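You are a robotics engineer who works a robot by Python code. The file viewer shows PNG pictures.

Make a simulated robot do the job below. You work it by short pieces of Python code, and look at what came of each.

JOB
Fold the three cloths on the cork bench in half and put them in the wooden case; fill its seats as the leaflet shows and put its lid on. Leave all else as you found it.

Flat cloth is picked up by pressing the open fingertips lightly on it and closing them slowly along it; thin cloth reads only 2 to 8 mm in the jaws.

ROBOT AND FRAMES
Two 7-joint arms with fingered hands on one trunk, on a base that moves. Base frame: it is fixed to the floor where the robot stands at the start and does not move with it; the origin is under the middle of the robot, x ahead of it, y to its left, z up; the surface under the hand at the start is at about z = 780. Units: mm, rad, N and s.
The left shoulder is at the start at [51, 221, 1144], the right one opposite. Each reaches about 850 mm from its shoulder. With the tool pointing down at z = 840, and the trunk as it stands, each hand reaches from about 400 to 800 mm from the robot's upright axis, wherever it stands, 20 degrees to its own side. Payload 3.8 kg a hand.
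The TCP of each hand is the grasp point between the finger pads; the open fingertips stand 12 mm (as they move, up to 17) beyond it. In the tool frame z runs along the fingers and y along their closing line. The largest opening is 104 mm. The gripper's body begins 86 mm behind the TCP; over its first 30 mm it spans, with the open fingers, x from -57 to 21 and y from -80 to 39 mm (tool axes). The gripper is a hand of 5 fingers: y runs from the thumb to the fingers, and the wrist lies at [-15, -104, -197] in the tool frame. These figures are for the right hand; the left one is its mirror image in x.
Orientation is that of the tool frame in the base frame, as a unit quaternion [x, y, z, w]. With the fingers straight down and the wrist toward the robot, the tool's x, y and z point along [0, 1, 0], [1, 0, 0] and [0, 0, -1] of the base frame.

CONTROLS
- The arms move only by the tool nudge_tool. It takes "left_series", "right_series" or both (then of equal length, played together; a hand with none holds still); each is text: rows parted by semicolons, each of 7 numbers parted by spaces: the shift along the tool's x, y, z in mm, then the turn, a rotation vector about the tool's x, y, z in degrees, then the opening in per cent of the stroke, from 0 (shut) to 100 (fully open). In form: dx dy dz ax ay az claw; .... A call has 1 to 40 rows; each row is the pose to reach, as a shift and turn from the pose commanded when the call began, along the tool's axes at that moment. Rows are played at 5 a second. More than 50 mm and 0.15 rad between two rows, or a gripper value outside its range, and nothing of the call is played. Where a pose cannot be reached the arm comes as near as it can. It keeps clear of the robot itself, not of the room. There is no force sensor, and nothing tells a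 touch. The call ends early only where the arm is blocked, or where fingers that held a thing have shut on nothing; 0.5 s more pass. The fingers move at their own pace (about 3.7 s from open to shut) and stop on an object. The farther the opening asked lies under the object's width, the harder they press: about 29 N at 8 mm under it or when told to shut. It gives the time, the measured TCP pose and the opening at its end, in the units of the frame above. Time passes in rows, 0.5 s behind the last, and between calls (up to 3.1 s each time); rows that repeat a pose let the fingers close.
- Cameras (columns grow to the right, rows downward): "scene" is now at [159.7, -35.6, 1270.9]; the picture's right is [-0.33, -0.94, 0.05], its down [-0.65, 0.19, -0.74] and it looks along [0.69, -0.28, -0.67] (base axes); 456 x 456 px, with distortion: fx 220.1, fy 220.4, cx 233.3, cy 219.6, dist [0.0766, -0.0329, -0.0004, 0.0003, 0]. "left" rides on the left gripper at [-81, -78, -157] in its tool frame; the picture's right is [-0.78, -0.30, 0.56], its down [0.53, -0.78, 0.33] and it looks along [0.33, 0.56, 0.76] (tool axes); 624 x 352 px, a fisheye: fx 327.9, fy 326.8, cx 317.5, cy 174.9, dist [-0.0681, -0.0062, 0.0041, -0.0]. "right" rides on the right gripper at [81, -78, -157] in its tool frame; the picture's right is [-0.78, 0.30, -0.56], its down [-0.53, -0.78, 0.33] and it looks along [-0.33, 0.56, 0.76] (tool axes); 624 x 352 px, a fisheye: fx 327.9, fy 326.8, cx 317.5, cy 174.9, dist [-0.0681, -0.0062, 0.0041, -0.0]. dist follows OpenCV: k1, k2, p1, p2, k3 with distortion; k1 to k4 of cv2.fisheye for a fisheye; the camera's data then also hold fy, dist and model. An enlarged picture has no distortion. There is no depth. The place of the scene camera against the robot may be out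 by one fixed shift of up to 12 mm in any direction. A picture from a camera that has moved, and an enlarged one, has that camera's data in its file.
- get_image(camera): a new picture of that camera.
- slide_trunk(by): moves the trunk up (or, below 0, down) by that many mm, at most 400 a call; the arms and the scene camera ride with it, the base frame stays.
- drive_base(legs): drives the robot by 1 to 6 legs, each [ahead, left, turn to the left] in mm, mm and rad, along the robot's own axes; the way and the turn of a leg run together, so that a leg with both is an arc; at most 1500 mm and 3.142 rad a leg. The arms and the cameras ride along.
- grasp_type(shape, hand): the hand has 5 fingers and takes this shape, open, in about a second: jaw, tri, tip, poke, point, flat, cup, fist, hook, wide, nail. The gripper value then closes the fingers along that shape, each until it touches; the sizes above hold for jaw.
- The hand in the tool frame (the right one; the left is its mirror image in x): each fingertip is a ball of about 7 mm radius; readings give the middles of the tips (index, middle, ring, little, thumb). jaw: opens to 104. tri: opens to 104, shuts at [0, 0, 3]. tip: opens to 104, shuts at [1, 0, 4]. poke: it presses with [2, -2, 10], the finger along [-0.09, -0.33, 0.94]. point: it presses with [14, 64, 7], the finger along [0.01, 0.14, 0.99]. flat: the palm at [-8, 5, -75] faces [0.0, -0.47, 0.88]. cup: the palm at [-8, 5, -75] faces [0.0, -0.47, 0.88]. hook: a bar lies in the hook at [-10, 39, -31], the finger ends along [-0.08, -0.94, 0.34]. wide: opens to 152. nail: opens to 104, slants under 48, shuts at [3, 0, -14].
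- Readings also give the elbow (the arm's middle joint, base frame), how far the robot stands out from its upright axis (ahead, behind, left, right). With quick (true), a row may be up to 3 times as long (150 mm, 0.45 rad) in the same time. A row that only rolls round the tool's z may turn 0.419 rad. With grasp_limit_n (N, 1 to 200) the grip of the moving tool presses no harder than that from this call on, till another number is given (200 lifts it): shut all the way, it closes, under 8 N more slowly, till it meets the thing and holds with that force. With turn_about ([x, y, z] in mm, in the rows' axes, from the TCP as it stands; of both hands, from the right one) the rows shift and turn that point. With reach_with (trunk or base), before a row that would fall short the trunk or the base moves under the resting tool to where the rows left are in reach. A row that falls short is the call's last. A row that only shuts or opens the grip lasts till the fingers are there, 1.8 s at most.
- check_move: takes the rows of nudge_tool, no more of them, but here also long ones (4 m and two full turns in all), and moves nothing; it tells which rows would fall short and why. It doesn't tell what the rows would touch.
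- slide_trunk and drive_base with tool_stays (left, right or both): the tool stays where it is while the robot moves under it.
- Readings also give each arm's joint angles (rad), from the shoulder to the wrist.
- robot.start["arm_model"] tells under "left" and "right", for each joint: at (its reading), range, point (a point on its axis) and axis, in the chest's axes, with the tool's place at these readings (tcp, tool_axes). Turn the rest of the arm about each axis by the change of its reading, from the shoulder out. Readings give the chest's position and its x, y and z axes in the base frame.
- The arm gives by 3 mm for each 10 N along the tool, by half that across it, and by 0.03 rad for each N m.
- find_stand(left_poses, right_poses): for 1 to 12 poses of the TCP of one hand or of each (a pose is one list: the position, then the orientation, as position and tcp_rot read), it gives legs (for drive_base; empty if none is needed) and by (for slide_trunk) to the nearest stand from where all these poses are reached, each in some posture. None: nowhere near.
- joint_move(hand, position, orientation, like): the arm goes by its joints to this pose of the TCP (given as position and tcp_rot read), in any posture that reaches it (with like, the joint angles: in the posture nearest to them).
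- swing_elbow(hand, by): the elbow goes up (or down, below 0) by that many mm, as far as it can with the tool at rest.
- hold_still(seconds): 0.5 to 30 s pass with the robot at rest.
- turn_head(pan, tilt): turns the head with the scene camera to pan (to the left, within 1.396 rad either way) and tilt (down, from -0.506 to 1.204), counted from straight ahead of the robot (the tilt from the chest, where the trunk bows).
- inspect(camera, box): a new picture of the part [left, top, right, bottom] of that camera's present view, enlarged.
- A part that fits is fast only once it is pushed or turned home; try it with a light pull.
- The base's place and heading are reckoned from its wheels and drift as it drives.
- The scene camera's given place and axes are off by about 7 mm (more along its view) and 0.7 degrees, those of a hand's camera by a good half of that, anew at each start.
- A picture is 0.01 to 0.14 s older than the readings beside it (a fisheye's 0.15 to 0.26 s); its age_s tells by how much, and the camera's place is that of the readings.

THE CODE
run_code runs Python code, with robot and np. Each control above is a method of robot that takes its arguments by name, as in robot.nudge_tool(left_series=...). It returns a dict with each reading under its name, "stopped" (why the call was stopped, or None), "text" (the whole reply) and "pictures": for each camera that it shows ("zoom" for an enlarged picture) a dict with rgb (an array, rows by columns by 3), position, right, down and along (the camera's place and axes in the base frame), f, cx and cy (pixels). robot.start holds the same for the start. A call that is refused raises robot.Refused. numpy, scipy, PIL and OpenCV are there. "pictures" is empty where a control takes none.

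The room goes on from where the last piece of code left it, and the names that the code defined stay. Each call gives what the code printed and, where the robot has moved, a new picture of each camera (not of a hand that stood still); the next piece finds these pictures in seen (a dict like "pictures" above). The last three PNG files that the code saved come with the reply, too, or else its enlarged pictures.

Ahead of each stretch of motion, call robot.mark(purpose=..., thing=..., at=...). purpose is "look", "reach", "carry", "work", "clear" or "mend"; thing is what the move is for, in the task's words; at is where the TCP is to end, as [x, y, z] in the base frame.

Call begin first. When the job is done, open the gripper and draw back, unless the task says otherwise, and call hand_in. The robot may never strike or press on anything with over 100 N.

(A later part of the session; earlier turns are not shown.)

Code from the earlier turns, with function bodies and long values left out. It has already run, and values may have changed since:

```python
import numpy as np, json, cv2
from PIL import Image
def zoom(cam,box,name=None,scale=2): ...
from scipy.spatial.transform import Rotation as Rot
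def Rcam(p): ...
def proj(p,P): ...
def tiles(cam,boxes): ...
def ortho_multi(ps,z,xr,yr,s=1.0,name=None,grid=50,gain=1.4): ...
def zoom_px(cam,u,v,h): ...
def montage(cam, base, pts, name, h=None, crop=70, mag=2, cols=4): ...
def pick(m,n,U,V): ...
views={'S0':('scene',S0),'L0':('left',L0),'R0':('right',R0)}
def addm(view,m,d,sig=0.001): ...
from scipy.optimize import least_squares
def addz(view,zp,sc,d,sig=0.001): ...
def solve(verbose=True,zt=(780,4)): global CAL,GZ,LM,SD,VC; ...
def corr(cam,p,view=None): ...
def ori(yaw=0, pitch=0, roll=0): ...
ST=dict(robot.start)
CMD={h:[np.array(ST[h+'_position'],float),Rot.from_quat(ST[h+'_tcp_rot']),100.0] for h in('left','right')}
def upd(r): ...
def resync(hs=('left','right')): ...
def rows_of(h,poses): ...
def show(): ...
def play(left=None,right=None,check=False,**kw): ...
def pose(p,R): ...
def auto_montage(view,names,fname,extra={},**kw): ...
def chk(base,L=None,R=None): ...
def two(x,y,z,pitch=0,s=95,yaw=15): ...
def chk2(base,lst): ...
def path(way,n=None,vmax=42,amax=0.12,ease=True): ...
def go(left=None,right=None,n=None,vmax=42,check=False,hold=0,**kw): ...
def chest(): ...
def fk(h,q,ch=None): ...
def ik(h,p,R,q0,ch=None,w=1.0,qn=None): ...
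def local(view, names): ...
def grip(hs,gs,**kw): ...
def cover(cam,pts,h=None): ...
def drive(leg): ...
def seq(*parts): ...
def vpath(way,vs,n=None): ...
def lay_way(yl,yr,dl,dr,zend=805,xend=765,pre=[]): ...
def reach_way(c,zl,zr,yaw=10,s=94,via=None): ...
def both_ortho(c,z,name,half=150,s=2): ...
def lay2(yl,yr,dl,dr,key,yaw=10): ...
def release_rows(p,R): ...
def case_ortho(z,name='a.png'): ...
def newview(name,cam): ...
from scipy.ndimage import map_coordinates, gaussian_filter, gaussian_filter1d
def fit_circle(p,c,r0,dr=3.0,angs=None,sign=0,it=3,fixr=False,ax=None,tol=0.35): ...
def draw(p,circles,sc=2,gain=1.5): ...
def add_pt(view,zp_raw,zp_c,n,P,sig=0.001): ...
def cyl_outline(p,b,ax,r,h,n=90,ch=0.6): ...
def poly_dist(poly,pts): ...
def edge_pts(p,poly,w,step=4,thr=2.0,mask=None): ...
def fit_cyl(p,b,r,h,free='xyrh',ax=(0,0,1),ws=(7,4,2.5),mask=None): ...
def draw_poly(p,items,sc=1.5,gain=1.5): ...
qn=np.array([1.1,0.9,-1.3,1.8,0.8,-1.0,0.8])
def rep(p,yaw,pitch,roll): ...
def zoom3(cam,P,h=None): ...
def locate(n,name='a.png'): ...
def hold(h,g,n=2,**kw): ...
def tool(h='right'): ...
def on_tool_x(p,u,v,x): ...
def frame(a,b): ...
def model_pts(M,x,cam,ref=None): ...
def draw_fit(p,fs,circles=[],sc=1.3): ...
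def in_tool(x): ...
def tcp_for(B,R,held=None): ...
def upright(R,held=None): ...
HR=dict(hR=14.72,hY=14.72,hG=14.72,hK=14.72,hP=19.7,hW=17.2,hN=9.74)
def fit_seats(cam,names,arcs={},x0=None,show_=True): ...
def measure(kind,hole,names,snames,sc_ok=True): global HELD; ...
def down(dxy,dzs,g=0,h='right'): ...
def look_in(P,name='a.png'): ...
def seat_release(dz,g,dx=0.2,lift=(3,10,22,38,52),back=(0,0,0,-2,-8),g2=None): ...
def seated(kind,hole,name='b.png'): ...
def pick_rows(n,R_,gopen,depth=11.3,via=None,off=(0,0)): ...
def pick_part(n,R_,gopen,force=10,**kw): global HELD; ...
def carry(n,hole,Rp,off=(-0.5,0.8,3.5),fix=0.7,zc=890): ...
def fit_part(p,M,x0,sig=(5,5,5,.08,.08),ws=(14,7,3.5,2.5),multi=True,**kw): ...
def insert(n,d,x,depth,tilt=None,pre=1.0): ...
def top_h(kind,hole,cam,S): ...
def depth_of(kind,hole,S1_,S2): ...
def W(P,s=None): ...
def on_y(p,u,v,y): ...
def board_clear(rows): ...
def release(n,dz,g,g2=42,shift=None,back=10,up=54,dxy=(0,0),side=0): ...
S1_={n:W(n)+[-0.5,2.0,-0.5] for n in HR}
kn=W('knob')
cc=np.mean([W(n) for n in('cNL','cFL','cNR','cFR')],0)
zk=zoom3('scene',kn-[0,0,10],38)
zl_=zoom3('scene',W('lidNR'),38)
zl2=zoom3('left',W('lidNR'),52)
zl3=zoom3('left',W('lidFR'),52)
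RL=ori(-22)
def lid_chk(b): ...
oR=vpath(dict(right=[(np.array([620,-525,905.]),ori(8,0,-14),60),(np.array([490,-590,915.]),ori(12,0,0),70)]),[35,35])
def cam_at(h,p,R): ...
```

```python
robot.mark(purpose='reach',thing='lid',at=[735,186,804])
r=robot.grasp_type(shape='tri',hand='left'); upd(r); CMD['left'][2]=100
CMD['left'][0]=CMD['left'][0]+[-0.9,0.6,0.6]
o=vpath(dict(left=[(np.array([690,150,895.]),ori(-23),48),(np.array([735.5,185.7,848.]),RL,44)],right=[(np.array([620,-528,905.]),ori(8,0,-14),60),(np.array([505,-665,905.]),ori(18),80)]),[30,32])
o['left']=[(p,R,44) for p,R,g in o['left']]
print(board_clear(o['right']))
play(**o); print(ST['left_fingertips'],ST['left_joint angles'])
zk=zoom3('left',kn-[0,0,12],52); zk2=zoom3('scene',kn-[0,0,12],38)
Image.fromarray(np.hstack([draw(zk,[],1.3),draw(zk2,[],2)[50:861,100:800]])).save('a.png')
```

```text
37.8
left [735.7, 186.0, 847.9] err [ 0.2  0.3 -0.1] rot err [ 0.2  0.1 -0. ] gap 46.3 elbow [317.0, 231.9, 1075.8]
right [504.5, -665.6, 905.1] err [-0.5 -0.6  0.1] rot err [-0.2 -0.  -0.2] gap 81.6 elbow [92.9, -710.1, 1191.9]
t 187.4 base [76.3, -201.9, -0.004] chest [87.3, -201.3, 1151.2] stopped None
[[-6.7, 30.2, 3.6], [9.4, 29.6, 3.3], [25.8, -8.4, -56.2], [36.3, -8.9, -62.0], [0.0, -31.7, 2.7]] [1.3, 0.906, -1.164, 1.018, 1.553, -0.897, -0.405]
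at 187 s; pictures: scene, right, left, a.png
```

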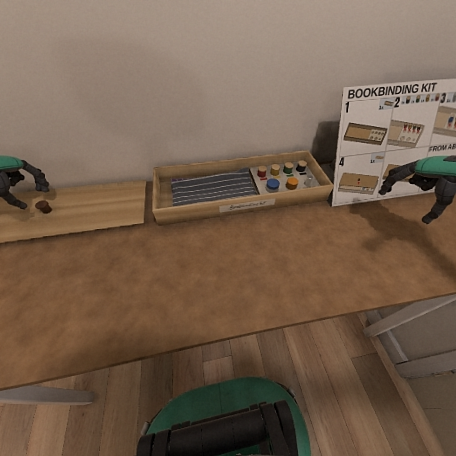

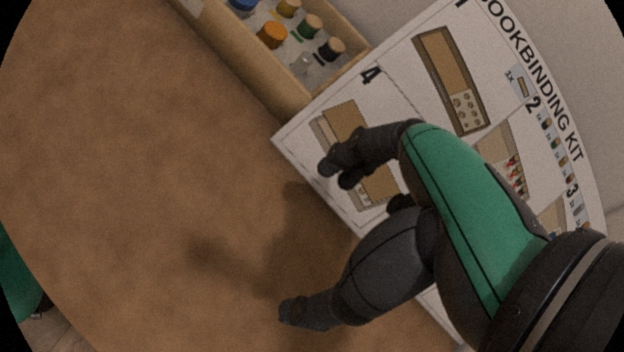

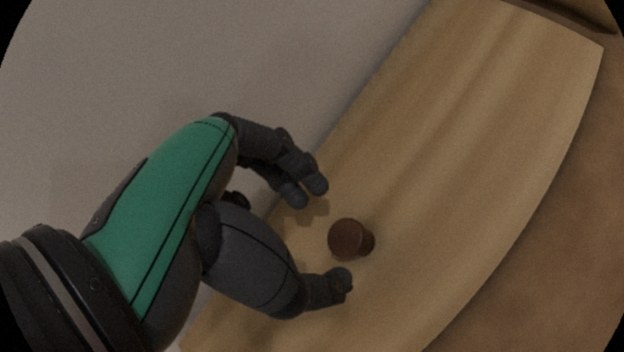

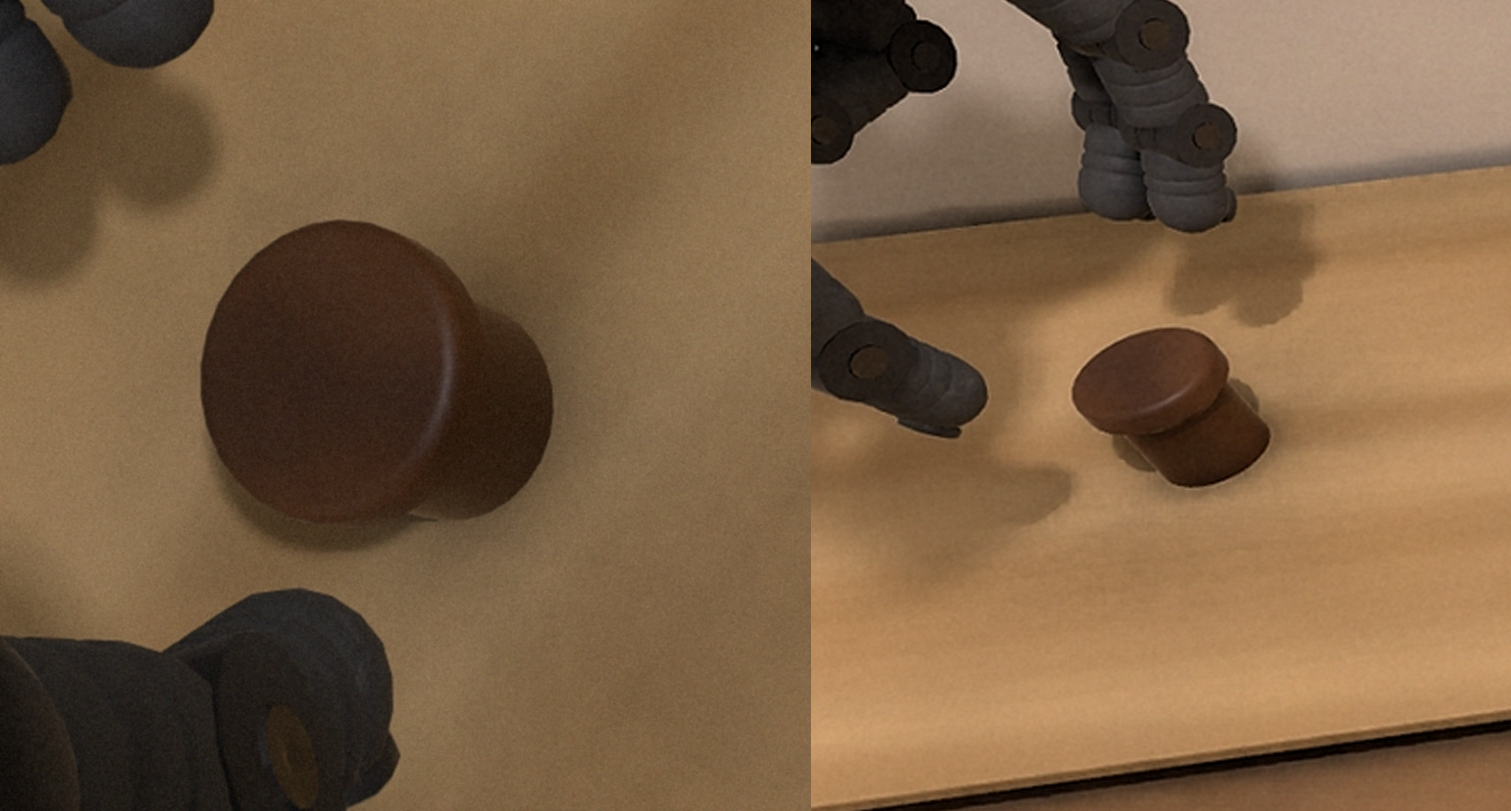

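```python
c,r,k,_=fit_circle(zk,[kn[0],kn[1],813.5],14,dr=4,angs=np.arange(-40,170,3.)); print('cap far side',c,r,k)
c2,r2,k2,_=fit_circle(zk,[kn[0],kn[1],788.5],11,dr=4,angs=np.arange(165,330,3.)); print('stem foot',c2,r2,k2)
Image.fromarray(draw(zk,[(c,r),(c2,r2)],1.3)).save('a.png')
newview('S5','scene')
ex={n+'_':W(n) for n in('cNL','cFL','cNR','cFR','cNLb','cNRb','labTR','labBR')}
pts={n:tuple(proj(corr('scene',views['S5'][1]),P)[0]) for n,P in ex.items()}
m5=montage('scene',views['S5'][1],pts,'b.png',crop=45,mag=4)
```

```text
cap far side [734.57 187.02 813.5 ] 15.53446758191808 53
stem foot [735.9  186.73 788.5 ] 10.955153293820374 48
at 187 s; pictures: a.png, b.png
```

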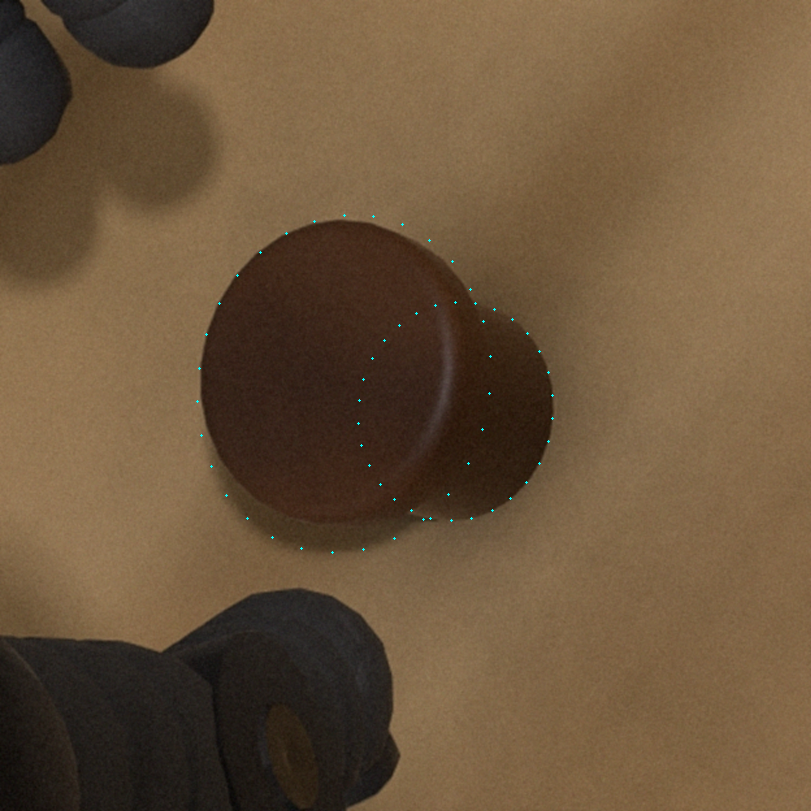

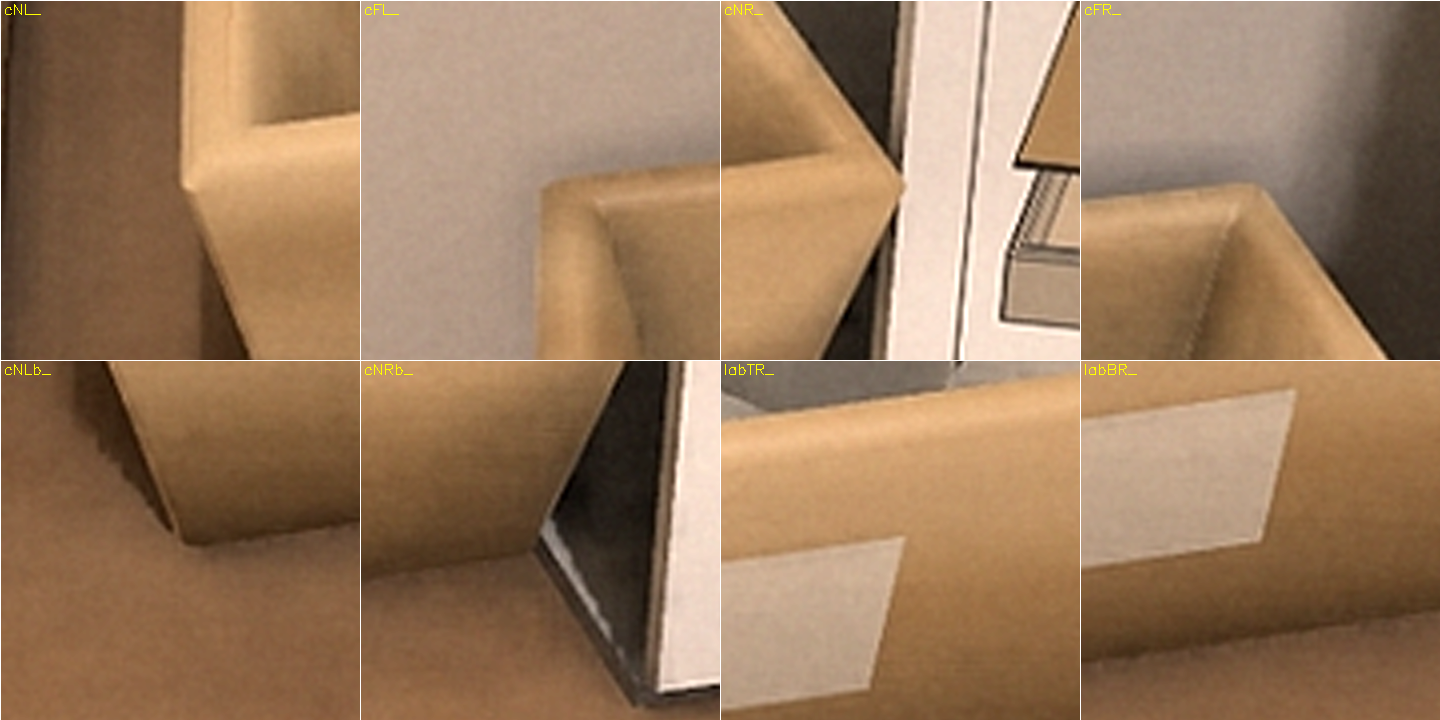

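```python
S5c=corr('scene',views['S5'][1])
def pick3(m,pc,n,U,V,z):
    d_=Rcam(pc)@pick(m,n,U,V); return pc['position']+d_*(z-pc['position'][2])/d_[2]
CC={n:pick3(m5,S5c,n+'_',U,V,838.9) for n,(U,V) in dict(cNL=(182,186),cFL=(541,188),cNR=(905,187),cFR=(1256,183)).items()}; print(CC)
pk=np.array([736,186.7,804.3])-RL.apply([0.7,-1.0,0])
robot.mark(purpose='reach',thing='lid',at=[float(v) for v in pk])
o=vpath(dict(left=[(pk+[0,0,18],RL,42),(pk,RL,42)]),[14,8])
o['left']+=[(pk,RL,0),(pk,RL,0)]
play(**o,grasp_limit_n=24); print(ST['left_fingertips'])
zk=zoom3('left',kn-[0,0,12],60); zk2=zoom3('scene',kn-[0,0,12],38)
Image.fromarray(np.hstack([draw(zk,[],1.3),draw(zk2,[],2)[50:861,100:800]])).save('a.png')
```

```text
{'cNL': array([ 638.75, -102.3 ,  838.9 ]), 'cFL': array([815.1 , -99.13, 838.9 ]), 'cNR': array([ 648.37, -601.87,  838.9 ]), 'cFR': array([ 826.39, -598.43,  838.9 ])}
left [736.3, 185.9, 804.1] err [-0.4  0.2 -0.2] rot err [ 0.3  0.  -0.2] gap 13.0 elbow [321.0, 222.9, 1060.8]
right [504.9, -665.2, 905.6] err [-0.1 -0.2  0.6] rot err [-0.3 -0.1 -0. ] gap 81.6 elbow [92.9, -710.1, 1191.9]
t 191.0 base [76.3, -201.9, -0.004] chest [87.6, -201.3, 1150.9] stopped None
[[-9.5, 13.5, 4.4], [10.7, 13.0, 2.4], [25.0, -8.0, -60.8], [35.0, -7.4, -66.9], [0.0, -14.9, 2.0]]
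at 191 s; pictures: scene, left, a.png
```

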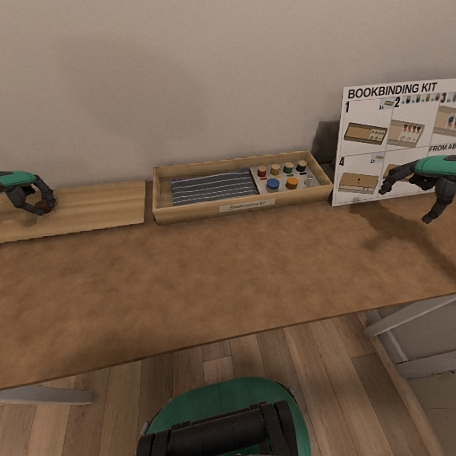

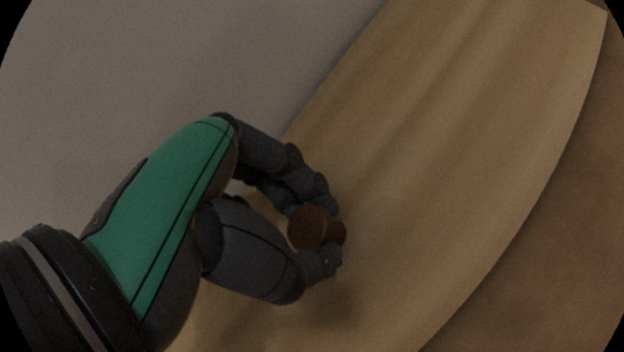

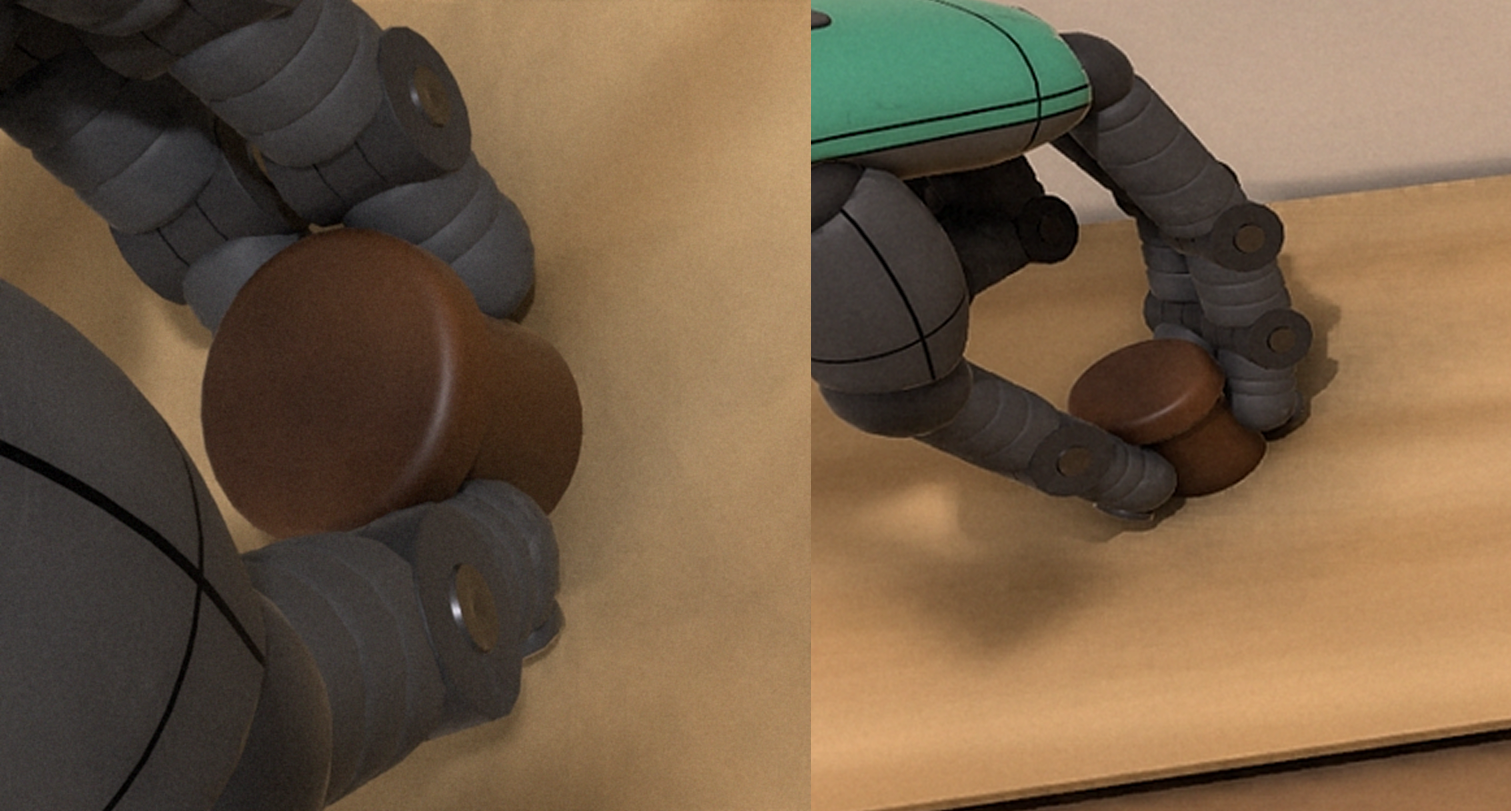

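```python
robot.mark(purpose='carry',thing='lid',at=[720,186,885])
p0=CMD['left'][0].copy()
play(**vpath(dict(left=[(p0+[-2,0,14],RL,0),(p0+[-12,0,48],RL,0),(p0+[-18,0,82],RL,0)]),[6,12,14]))
print(ST['left_fingertips'])
```

```text
left [719.1, 186.4, 886.5] err [0.4 0.7 0.2] rot err [ 0.2  0.1 -0. ] gap 12.3 elbow [298.7, 251.0, 1090.0]
right [505.0, -665.1, 905.6] err [ 0.  -0.1  0.6] rot err [-0.3  0.  -0. ] gap 81.6 elbow [92.9, -710.1, 1191.9]
t 193.3 base [76.3, -201.9, -0.004] chest [87.7, -201.1, 1150.9] stopped None
[[-10.3, 12.5, 4.0], [11.2, 11.8, 3.0], [24.6, -4.2, -65.8], [36.3, -4.7, -71.7], [0.0, -14.9, 2.0]]
at 193 s; pictures: scene, left
```

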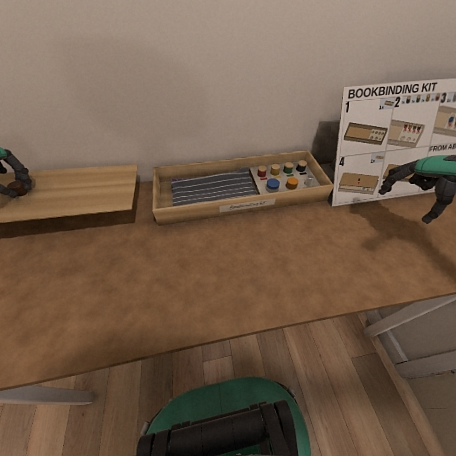

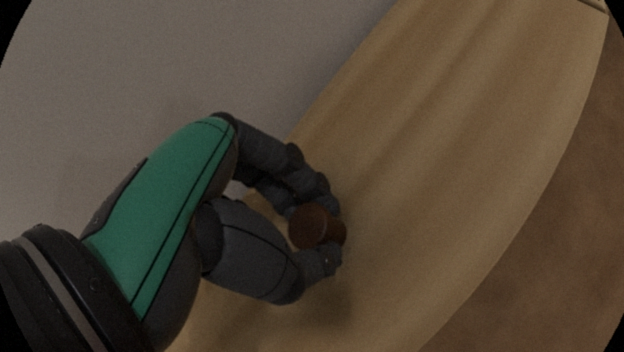

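```python
LA,LB=89.0,249.5
def lid_corners(c,R): return {n:np.array(c)+R.apply([sx*LA,sy*LB,0]) for n,(sx,sy) in dict(NR=(-1,-1),FR=(1,-1),NL=(-1,1),FL=(1,1)).items()}
pT,RT=tool('left'); c0=np.array([pT[0]-0.7,pT[1]+0.8,pT[2]-15.8]); Rl0=Rot.from_euler('z',0.0108)
LC=lid_corners(c0,Rl0)
def mont3(cam,P,name,**kw):
    raw=robot.get_image(camera=cam)['pictures'][cam]; pc=corr(cam,raw)
    m=montage(cam,raw,{n:tuple(proj(pc,p)[0]) for n,p in P.items()},name,**kw); m['pc']=pc; return m
def ray3(m,n,U,V): return m['pc']['position'],Rcam(m['pc'])@pick(m,n,U,V)
mA=mont3('scene',dict(NR=LC['NR'],FR=LC['FR'],knob=c0+[0,0,26]),'a.png',crop=70,mag=3)
mB=mont3('left',dict(NR=LC['NR'],FR=LC['FR'],knob=c0),'b.png',crop=105,mag=2)
```

```text
at 193 s; pictures: a.png, b.png
```

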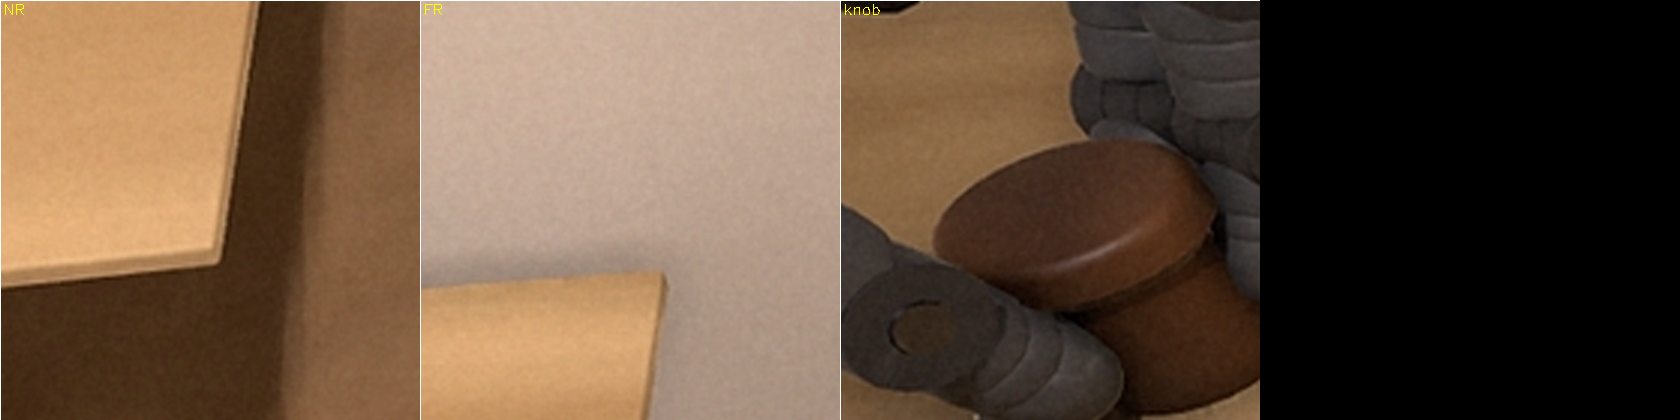

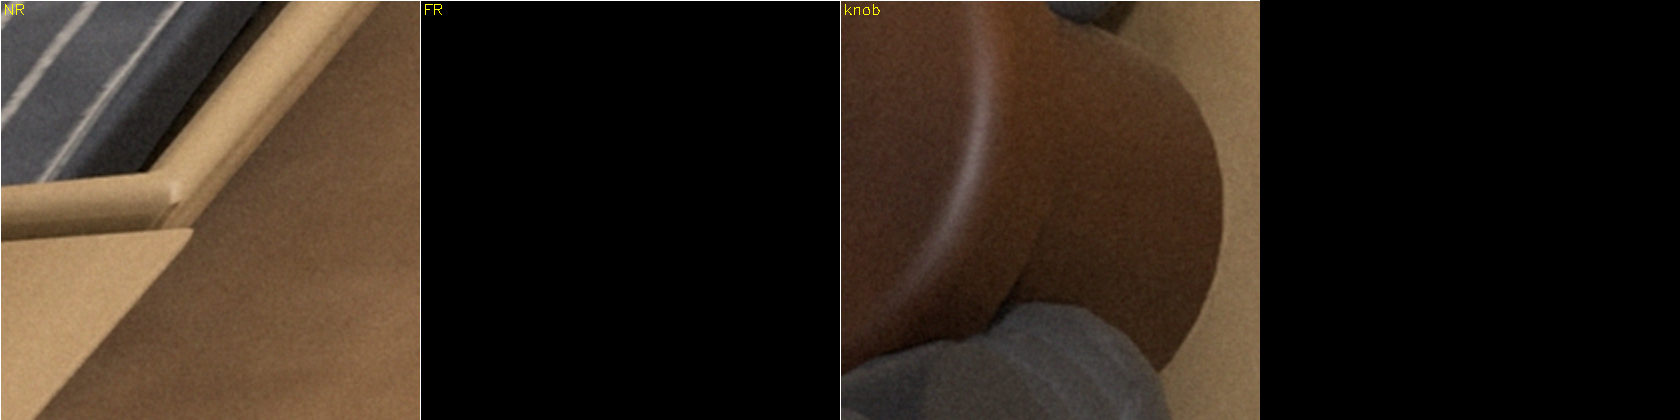

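```python
LT=3.0
def lid_R(x): return Rot.from_rotvec(np.array(x[3:6])/1000)
def lid_samples(x,cam):
    """silhouette points of the plate in lid axes, with their edge direction and side name"""
    cl=lid_R(x).inv().apply(cam-np.array(x[:3])); P=[];T=[];G=[]
    for nm,ax,s in(('near',0,-1),('far',0,1),('right',1,-1),('left',1,1)):
        half=(LA,LB)[ax]; other=(LB,LA)[ax]; z=-LT+0.3 if s*cl[ax]>half else -0.3
        for t in np.linspace(-other+6,other-6,70 if ax==0 else 30):
            p=np.zeros(3); p[ax]=s*half; p[1-ax]=t; p[2]=z; d_=np.zeros(3); d_[1-ax]=1; P.append(p);T.append(d_);G.append(nm)
    return np.array(P),np.array(T),np.array(G)
def edge_tiles(cam,pts3,h=None):
    raw=robot.get_image(camera=cam)['pictures'][cam]; pc=corr(cam,raw); h=h or (38 if cam=='scene' else 52); H,Wd=raw['rgb'].shape[:2]; out=[]
    uv=proj(pc,pts3); inside=(uv[:,0]>2)&(uv[:,0]<Wd-2)&(uv[:,1]>2)&(uv[:,1]<H-2); todo=inside.copy()
    while todo.any() and len(out)<14:
        i=np.argmax(todo); near=todo&(np.abs(uv-uv[i]).max(1)<1.3*h); c=(uv[near].min(0)+uv[near].max(0))/2
        out.append(corr(cam,zoom_px(cam,c[0],c[1],h))); todo&=~(np.abs(uv-c).max(1)<0.7*h); todo[i]=False
    return out,inside
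def find_edges(tl,P3,T3,wmm,thr=1.5):
    """for each 3D sample: the ray of the strongest edge within wmm across it"""
    res=[None]*len(P3); best=np.zeros(len(P3))
    for p in tl:
        if '_s' not in p: p['_s']=gaussian_filter(p['rgb'].astype(float),(1,1,0))
        H=p['rgb'].shape[0]; uv=proj(p,P3); m=np.minimum(uv.min(1),H-1-uv.max(1))
        for i in np.where(m>np.maximum(best,8))[0]:
            v=P3[i]-p['position']; n3=np.cross(v,T3[i]); n3/=np.linalg.norm(n3); ds=np.linspace(-wmm,wmm,int(40+wmm*16))
            V=[]
            for k in(-1.5,-.75,0,.75,1.5):
                q=proj(p,P3[i]+ds[:,None]*n3+k*T3[i]); V.append(np.stack([map_coordinates(p['_s'][...,c],[q[:,1],q[:,0]],order=1,mode='nearest') for c in range(3)],1))
            step=ds[1]-ds[0]; g=np.linalg.norm(gaussian_filter1d(np.mean(V,0),max(1,0.2/step),axis=0,order=1),axis=1)/step; j=np.argmax(g)
            if 1<j<len(ds)-2 and g[j]>thr*3: res[i]=P3[i]+ds[j]*n3-p['position']; best[i]=m[i]
    return res
def fit_lid(x0,cams=('scene','left'),sig=(2,2,2,40,40,30),ws=(8,4,2,1.2),skip={}):
    x=np.array(x0,float); x0=x.copy(); TL={}
    for cam in cams:
        o_=corr(cam,robot.get_image(camera=cam)['pictures'][cam])['position']; P,T,G=lid_samples(x,o_)
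        k=~np.isin(G,skip.get(cam,[])); P,T,G=P[k],T[k],G[k]
        tl,ins=edge_tiles(cam,lid_R(x).apply(P)+x[:3]); TL[cam]=(tl,o_,P[ins],T[ins],G[ins])
    for w in ws:
        D=[]
        for cam,(tl,o_,P,T,G) in TL.items():
            rr=find_edges(tl,lid_R(x).apply(P)+x[:3],lid_R(x).apply(T),w)
            D+=[(o_,P[i],T[i],r/np.linalg.norm(r),cam+' '+G[i]) for i,r in enumerate(rr) if r is not None]
        O,P,T,U=[np.array([d_[k] for d_ in D]) for k in range(4)]; G=np.array([d_[4] for d_ in D])
        def res(x):
            n=np.cross(U,lid_R(x).apply(T)); n/=np.linalg.norm(n,axis=1)[:,None]; return ((lid_R(x).apply(P)+x[:3]-O)*n).sum(1)
        def F(x):
            r=res(x); return np.concatenate([np.sign(r)*np.sqrt(np.log1p((r/max(.4,w/4))**2))*.6,(x-x0)/np.array(sig)])
        x=least_squares(F,x).x
    r=res(x); print('lid',x,{g:(int((np.abs(r[G==g])<.6).sum()),int((G==g).sum()),round(float(np.median(r[G==g])),2)) for g in np.unique(G)})
    return x,TL
xl,TL=fit_lid([*c0,10,0,10.8])
xs_,_=fit_lid(xl,cams=('scene',),sig=(1.5,1.5,1,40,40,30),ws=(3,1.5))
xh_,_=fit_lid(xl,cams=('left',),sig=(1.5,1.5,1,40,40,30),ws=(3,1.5))
print({n:v.round(1) for n,v in lid_corners(xl[:3],lid_R(xl)).items()})
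Image.fromarray(draw(TL['left'][0][0],[],1)).save('a.png')
```

```text
lid [717.66 187.17 870.22  34.92  25.39  14.45] {np.str_('left far'): (6, 24, -0.86), np.str_('left near'): (37, 37, 0.0), np.str_('scene far'): (40, 42, 0.02), np.str_('scene near'): (36, 36, -0.04), np.str_('scene right'): (16, 30, 0.03)}
lid [717.72 186.51 870.14  23.32  29.05   0.53] {np.str_('scene far'): (40, 42, -0.02), np.str_('scene near'): (36, 36, 0.02), np.str_('scene right'): (29, 30, 0.04)}
lid [717.4  186.41 870.87  23.02  22.95  15.14] {np.str_('left far'): (27, 33, 0.02), np.str_('left near'): (37, 37, 0.02), np.str_('left right'): (6, 6, -0.04)}
{'NR': array([632.2, -63.5, 863.7]), 'FR': array([810.1, -60.8, 859.2]), 'NL': array([625.2, 435.2, 881.2]), 'FL': array([803.1, 437.8, 876.7])}
at 193 s; pictures: a.png
```

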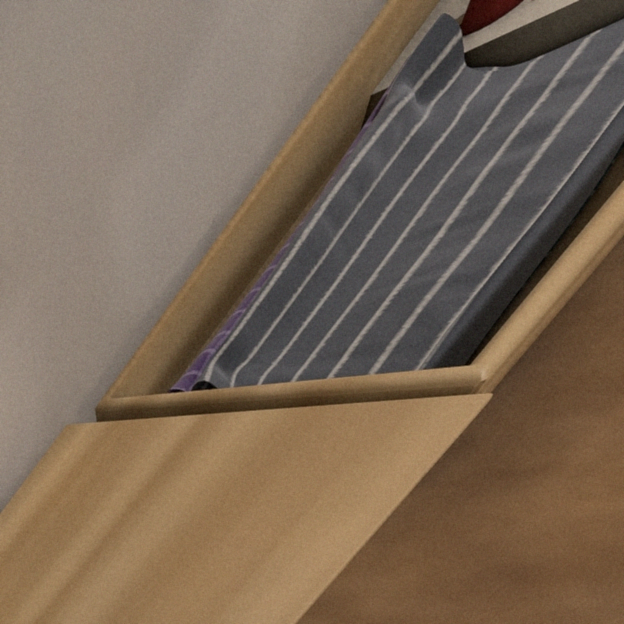

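```python
xl=np.array([717.5,186.6,870.6,28,24.5,15.0])
def lid_in_tool(x):
    pT,RT=tool('left'); return RT.inv().apply(np.array(x[:3])-pT),RT.inv()*lid_R(x)
LH=lid_in_tool(xl)
CCc=np.mean(list(CC.values()),0); CY=0.0205; print(CCc,LH[0])
def left_for(c,rv):
    R=Rot.from_rotvec(rv)*LH[1].inv(); return np.array(c,float)-R.apply(LH[0]),R
pe,Re=left_for([CCc[0]-5,CCc[1]+8,858],[0,0,CY]); p0=CMD['left'][0]
o=vpath(dict(left=[(np.array([716,120,889.]),Re,0),(np.array([720,-250,886.]),Re,0),(pe,Re,0)]),[22,30,18]); print(len(o['left']),pe)
t=robot.check_move(left_series=rows_of('left',o['left']))['text']; print(t)
if 'every row is in reach' in t:
    robot.mark(purpose='carry',thing='lid',at=[float(v) for v in pe+[5,-8,-16]])
    play(**o); print(ST['left_fingertips'],ST['left_joint angles'])
```

```text
[ 732.15 -350.43  838.9 ] [-0.45 -1.51 15.9 ]
23 [ 728.36 -342.18  873.93]
every row is in reach
left fingertips at the last pose, as now bent (base frame): [[736.0, -356.0, 870.0], [744.0, -336.0, 871.0], [733.0, -316.0, 939.0], [736.0, -304.0, 944.0], [715.0, -336.0, 871.0]]
left [728.2, -342.4, 873.6] err [-0.2 -0.2 -0.3] rot err [ 0.2 -0.1 -0.3] gap 11.8 elbow [408.1, -45.1, 1092.0]
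right [505.4, -665.4, 905.2] err [ 0.4 -0.4  0.2] rot err [-0.3  0.  -0. ] gap 81.6 elbow [92.9, -710.1, 1191.9]
t 198.2 base [76.3, -201.9, -0.004] chest [87.7, -201.6, 1151.0] stopped None
[[-7.8, 11.9, 4.9], [9.8, 10.4, 3.0], [24.6, -4.2, -65.8], [36.3, -4.7, -71.7], [-1.0, -16.5, 2.8]] [1.515, -0.12, -1.47, 0.791, 0.956, -0.948, 0.663]
at 198 s; pictures: scene, left
```

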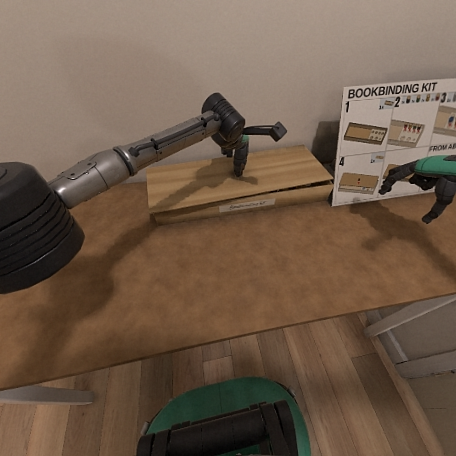

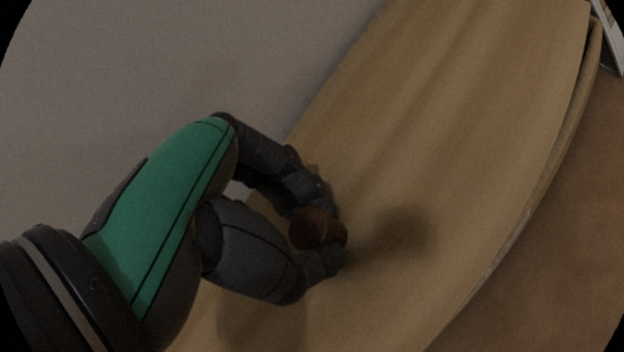

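```python
pT,RT=tool('left'); c0=pT+RT.apply(LH[0]); Rl0=RT*LH[1]; LC=lid_corners(c0,Rl0)
mA=mont3('scene',LC,'a.png',crop=100,mag=2)
z1=zoom('scene',[135,130,250,245],'b.png',2); z2=zoom('scene',[235,120,350,235],'c.png',2)
```

```text
at 198 s; pictures: a.png, b.png, c.png
```

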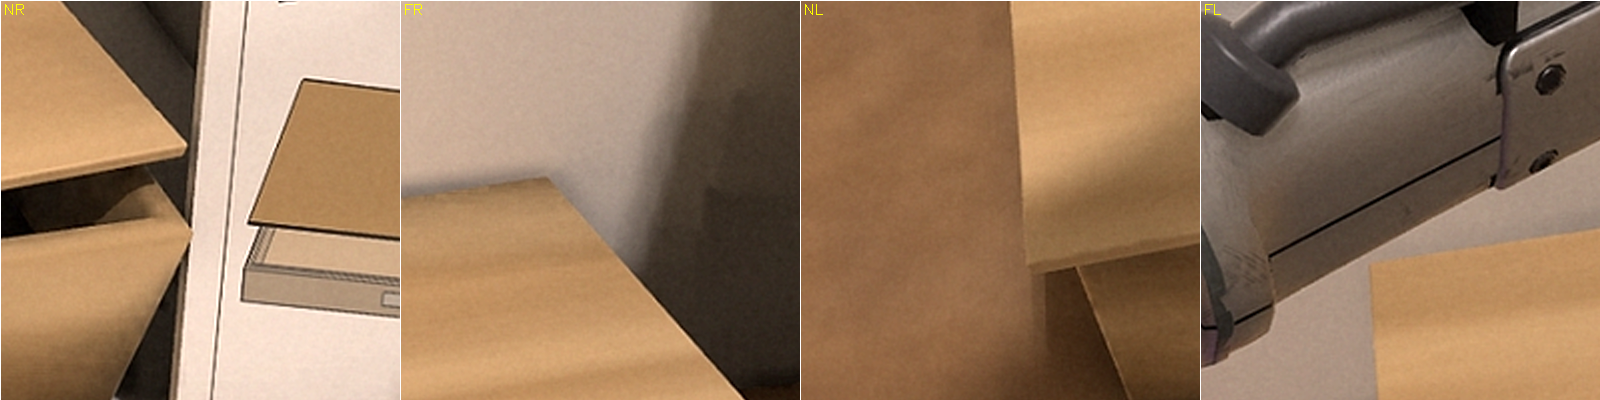

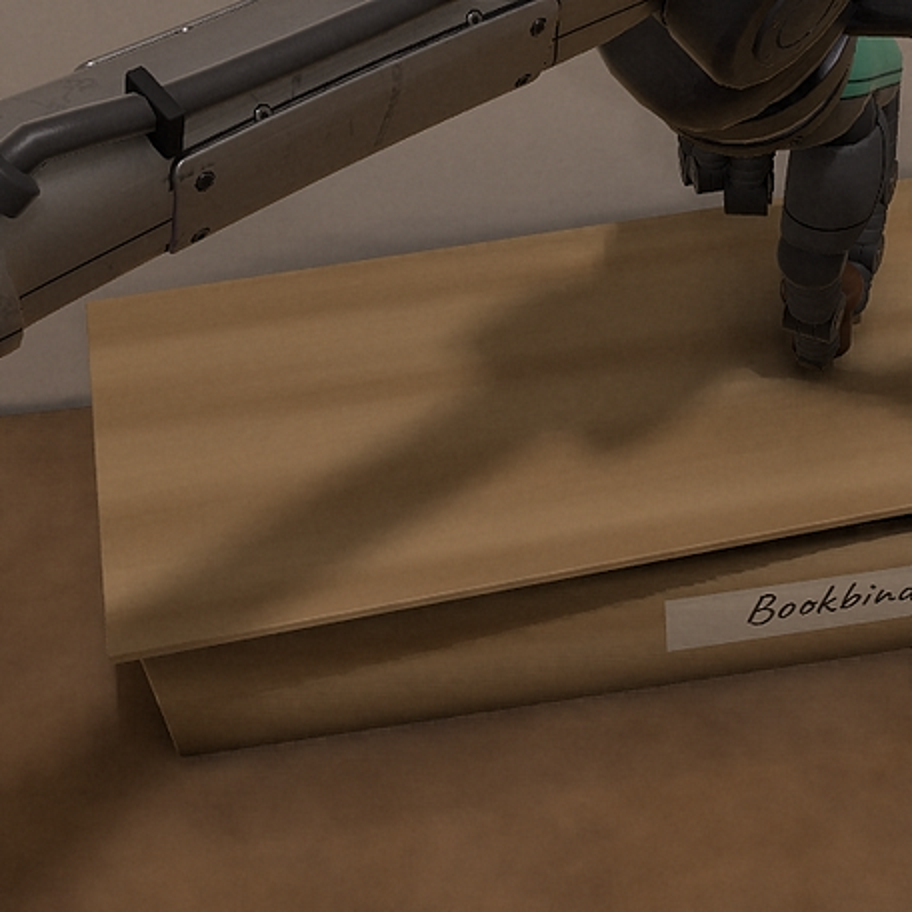

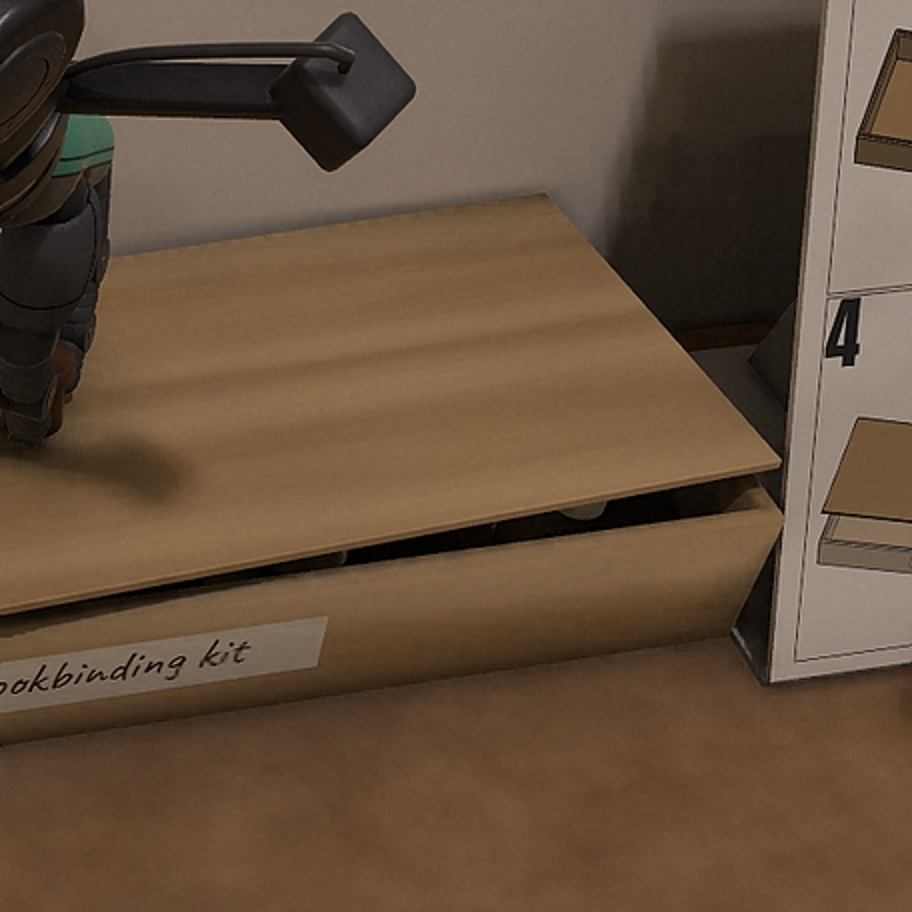

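```python
def pnp_lid(m,pts,x0,sig=(2,2,2,200,200,200)):
    sg=dict(NR=(-1,-1),FR=(1,-1),NL=(-1,1),FL=(1,1)); rays={n:ray3(m,n,U,V) for n,(U,V,z) in pts.items()}; x0=np.array(x0,float)
    def F(x):
        r=[]
        for n,(o_,d_) in rays.items():
            P=lid_R(x).apply([sg[n][0]*LA,sg[n][1]*LB,pts[n][2]])+x[:3]-o_; r+=list((P-d_*(P@d_))/0.4)
        return np.concatenate([r,(x-x0)/np.array(sig)])
    s=least_squares(F,x0); print('pnp',s.x,'res',np.abs(s.fun[:-6]).max()*.4); return s.x
xl=pnp_lid(mA,dict(NR=(186,145,0),FR=(547,177,0),NL=(1029,273,-3),FL=(1370,265,0)),[*c0,0,0,20])
xs_,_=fit_lid(xl,cams=('scene',),sig=(2,2,2,40,40,30),ws=(3,1.5))
xj_,_=fit_lid(xs_,sig=(2,2,2,40,40,30),ws=(4,2,1.2))
xh_,_=fit_lid(xs_,cams=('left',),sig=(1.5,1.5,1,40,40,30),ws=(4,2,1.2))
print(c0,{n:v.round(1) for n,v in lid_corners(xs_[:3],lid_R(xs_)).items()}); print(CC)
```

```text
pnp [ 725.3  -341.23  856.91    0.21   21.85   85.26] res 0.2490599964473006
lid [ 724.02 -341.74  858.27    4.78   16.6    90.08] {np.str_('scene far'): (62, 62, 0.0), np.str_('scene left'): (30, 30, 0.0), np.str_('scene near'): (70, 70, 0.02), np.str_('scene right'): (30, 30, -0.02)}
lid [ 724.8  -341.58  857.64    3.32   14.59   89.44] {np.str_('left far'): (10, 38, -0.9), np.str_('left near'): (10, 37, -1.02), np.str_('scene far'): (61, 62, 0.05), np.str_('scene left'): (30, 30, 0.12), np.str_('scene near'): (70, 70, 0.08), np.str_('scene right'): (30, 30, -0.23)}
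lid [ 725.15 -341.64  858.37  -10.11   26.85   92.77] {np.str_('left far'): (32, 44, 0.03), np.str_('left near'): (27, 37, 0.02)}
[ 727.01 -342.58  857.66] {'NR': array([ 657.8, -598.2,  858.4]), 'FR': array([ 835.1, -582.2,  855.4]), 'NL': array([ 613. , -101.3,  861.1]), 'FL': array([790.2, -85.2, 858.2])}
{'cNL': array([ 638.75, -102.3 ,  838.9 ]), 'cFL': array([815.1 , -99.13, 838.9 ]), 'cNR': array([ 648.37, -601.87,  838.9 ]), 'cFR': array([ 826.39, -598.43,  838.9 ])}
at 198 s; pictures: 827_zoom.png, 828_zoom.png, 829_zoom.png
```

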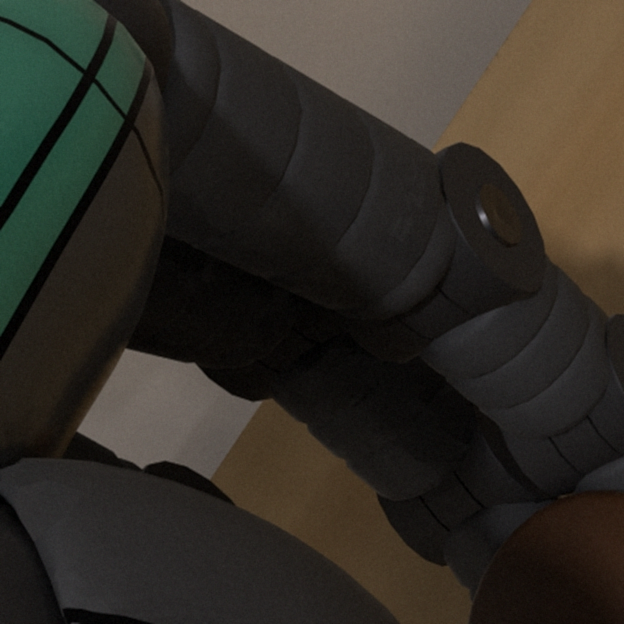

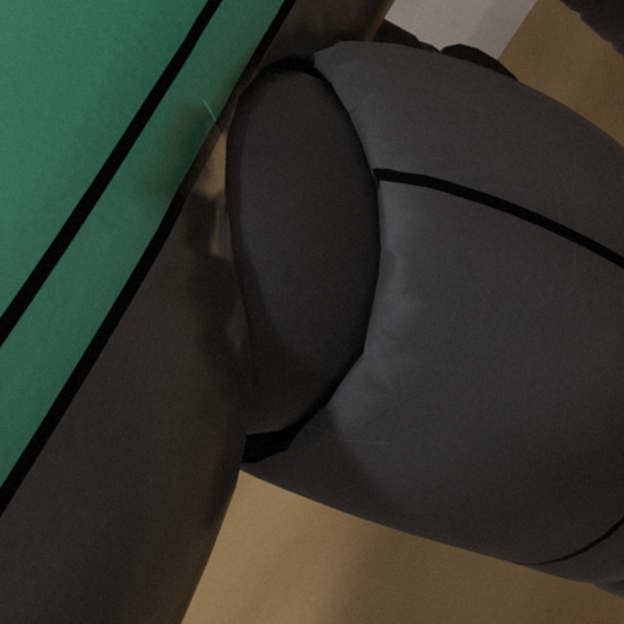

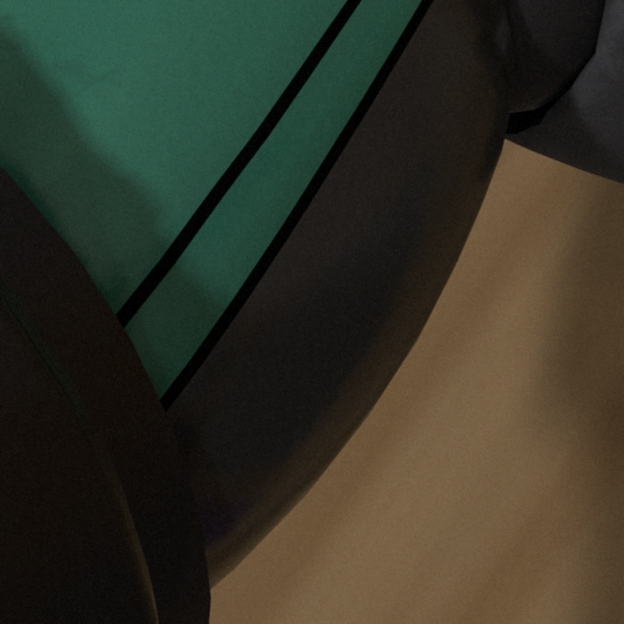

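```python
xl=np.array([724.5,-341.6,858.0,2,17,90.0]); LH=lid_in_tool(xl)
def lid_to(x_now,c,rv,n=6):
    """move the commanded pose by the change that takes the lid from x_now to (c, rv)"""
    p,R,_=CMD['left']; Q=Rot.from_rotvec(rv)*lid_R(x_now).inv(); c=np.array(c,float); rows=[]
    for t in (1-np.cos(np.pi*np.arange(1,n+1)/n))/2:
        Qt=Rot.from_rotvec(Q.as_rotvec()*t); rows.append((x_now[:3]+(c-x_now[:3])*t+Qt.apply(p-x_now[:3]),Qt*R,0))
    return rows
robot.mark(purpose='carry',thing='lid',at=[733,-350,858])
play(left=lid_to(xl,[729.5,-346.5,853.5],[0,0,CY],9)); print(ST['left_fingertips'])
pT,RT=tool('left'); x0=np.array([*(pT+RT.apply(LH[0])),*((RT*LH[1]).as_rotvec()*1000)]); print(x0)
xs_,_=fit_lid(x0,cams=('scene',),sig=(2,2,1.5,30,30,40),ws=(6,3,1.5))
xh_,_=fit_lid(xs_,cams=('left',),sig=(1.5,1.5,1,40,40,30),ws=(4,2,1.2))
mA=mont3('scene',lid_corners(xs_[:3],lid_R(xs_)),'a.png',crop=66,mag=3)
```

```text
left [732.7, -347.6, 868.5] err [-0.3 -0.3 -1. ] rot err [ 0.2  0.1 -0.1] gap 11.2 elbow [406.0, -50.0, 1088.0]
right [505.3, -665.4, 905.3] err [ 0.3 -0.4  0.3] rot err [-0.3  0.  -0. ] gap 81.6 elbow [92.9, -710.1, 1191.9]
t 200.9 base [76.3, -201.9, -0.004] chest [87.6, -201.5, 1151.0] stopped None
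[[-10.3, 11.0, 4.3], [9.8, 10.4, 3.0], [24.6, -4.2, -65.8], [36.3, -4.7, -71.7], [0.1, -15.8, 1.9]]
[ 729.29 -346.59  852.85   -0.03    2.44   23.54]
lid [ 727.48 -343.52  851.28  -25.81  -12.79  -51.36] {np.str_('scene far'): (16, 38, -0.12), np.str_('scene left'): (17, 26, -0.09), np.str_('scene near'): (26, 59, 0.09), np.str_('scene right'): (28, 30, 0.02)}
lid [ 729.66 -343.8   851.53  -16.1     3.56  -61.77] {np.str_('left far'): (19, 33, -0.0), np.str_('left near'): (31, 36, -0.02), np.str_('left right'): (5, 5, -0.01)}
at 201 s; pictures: scene, left, a.png
```

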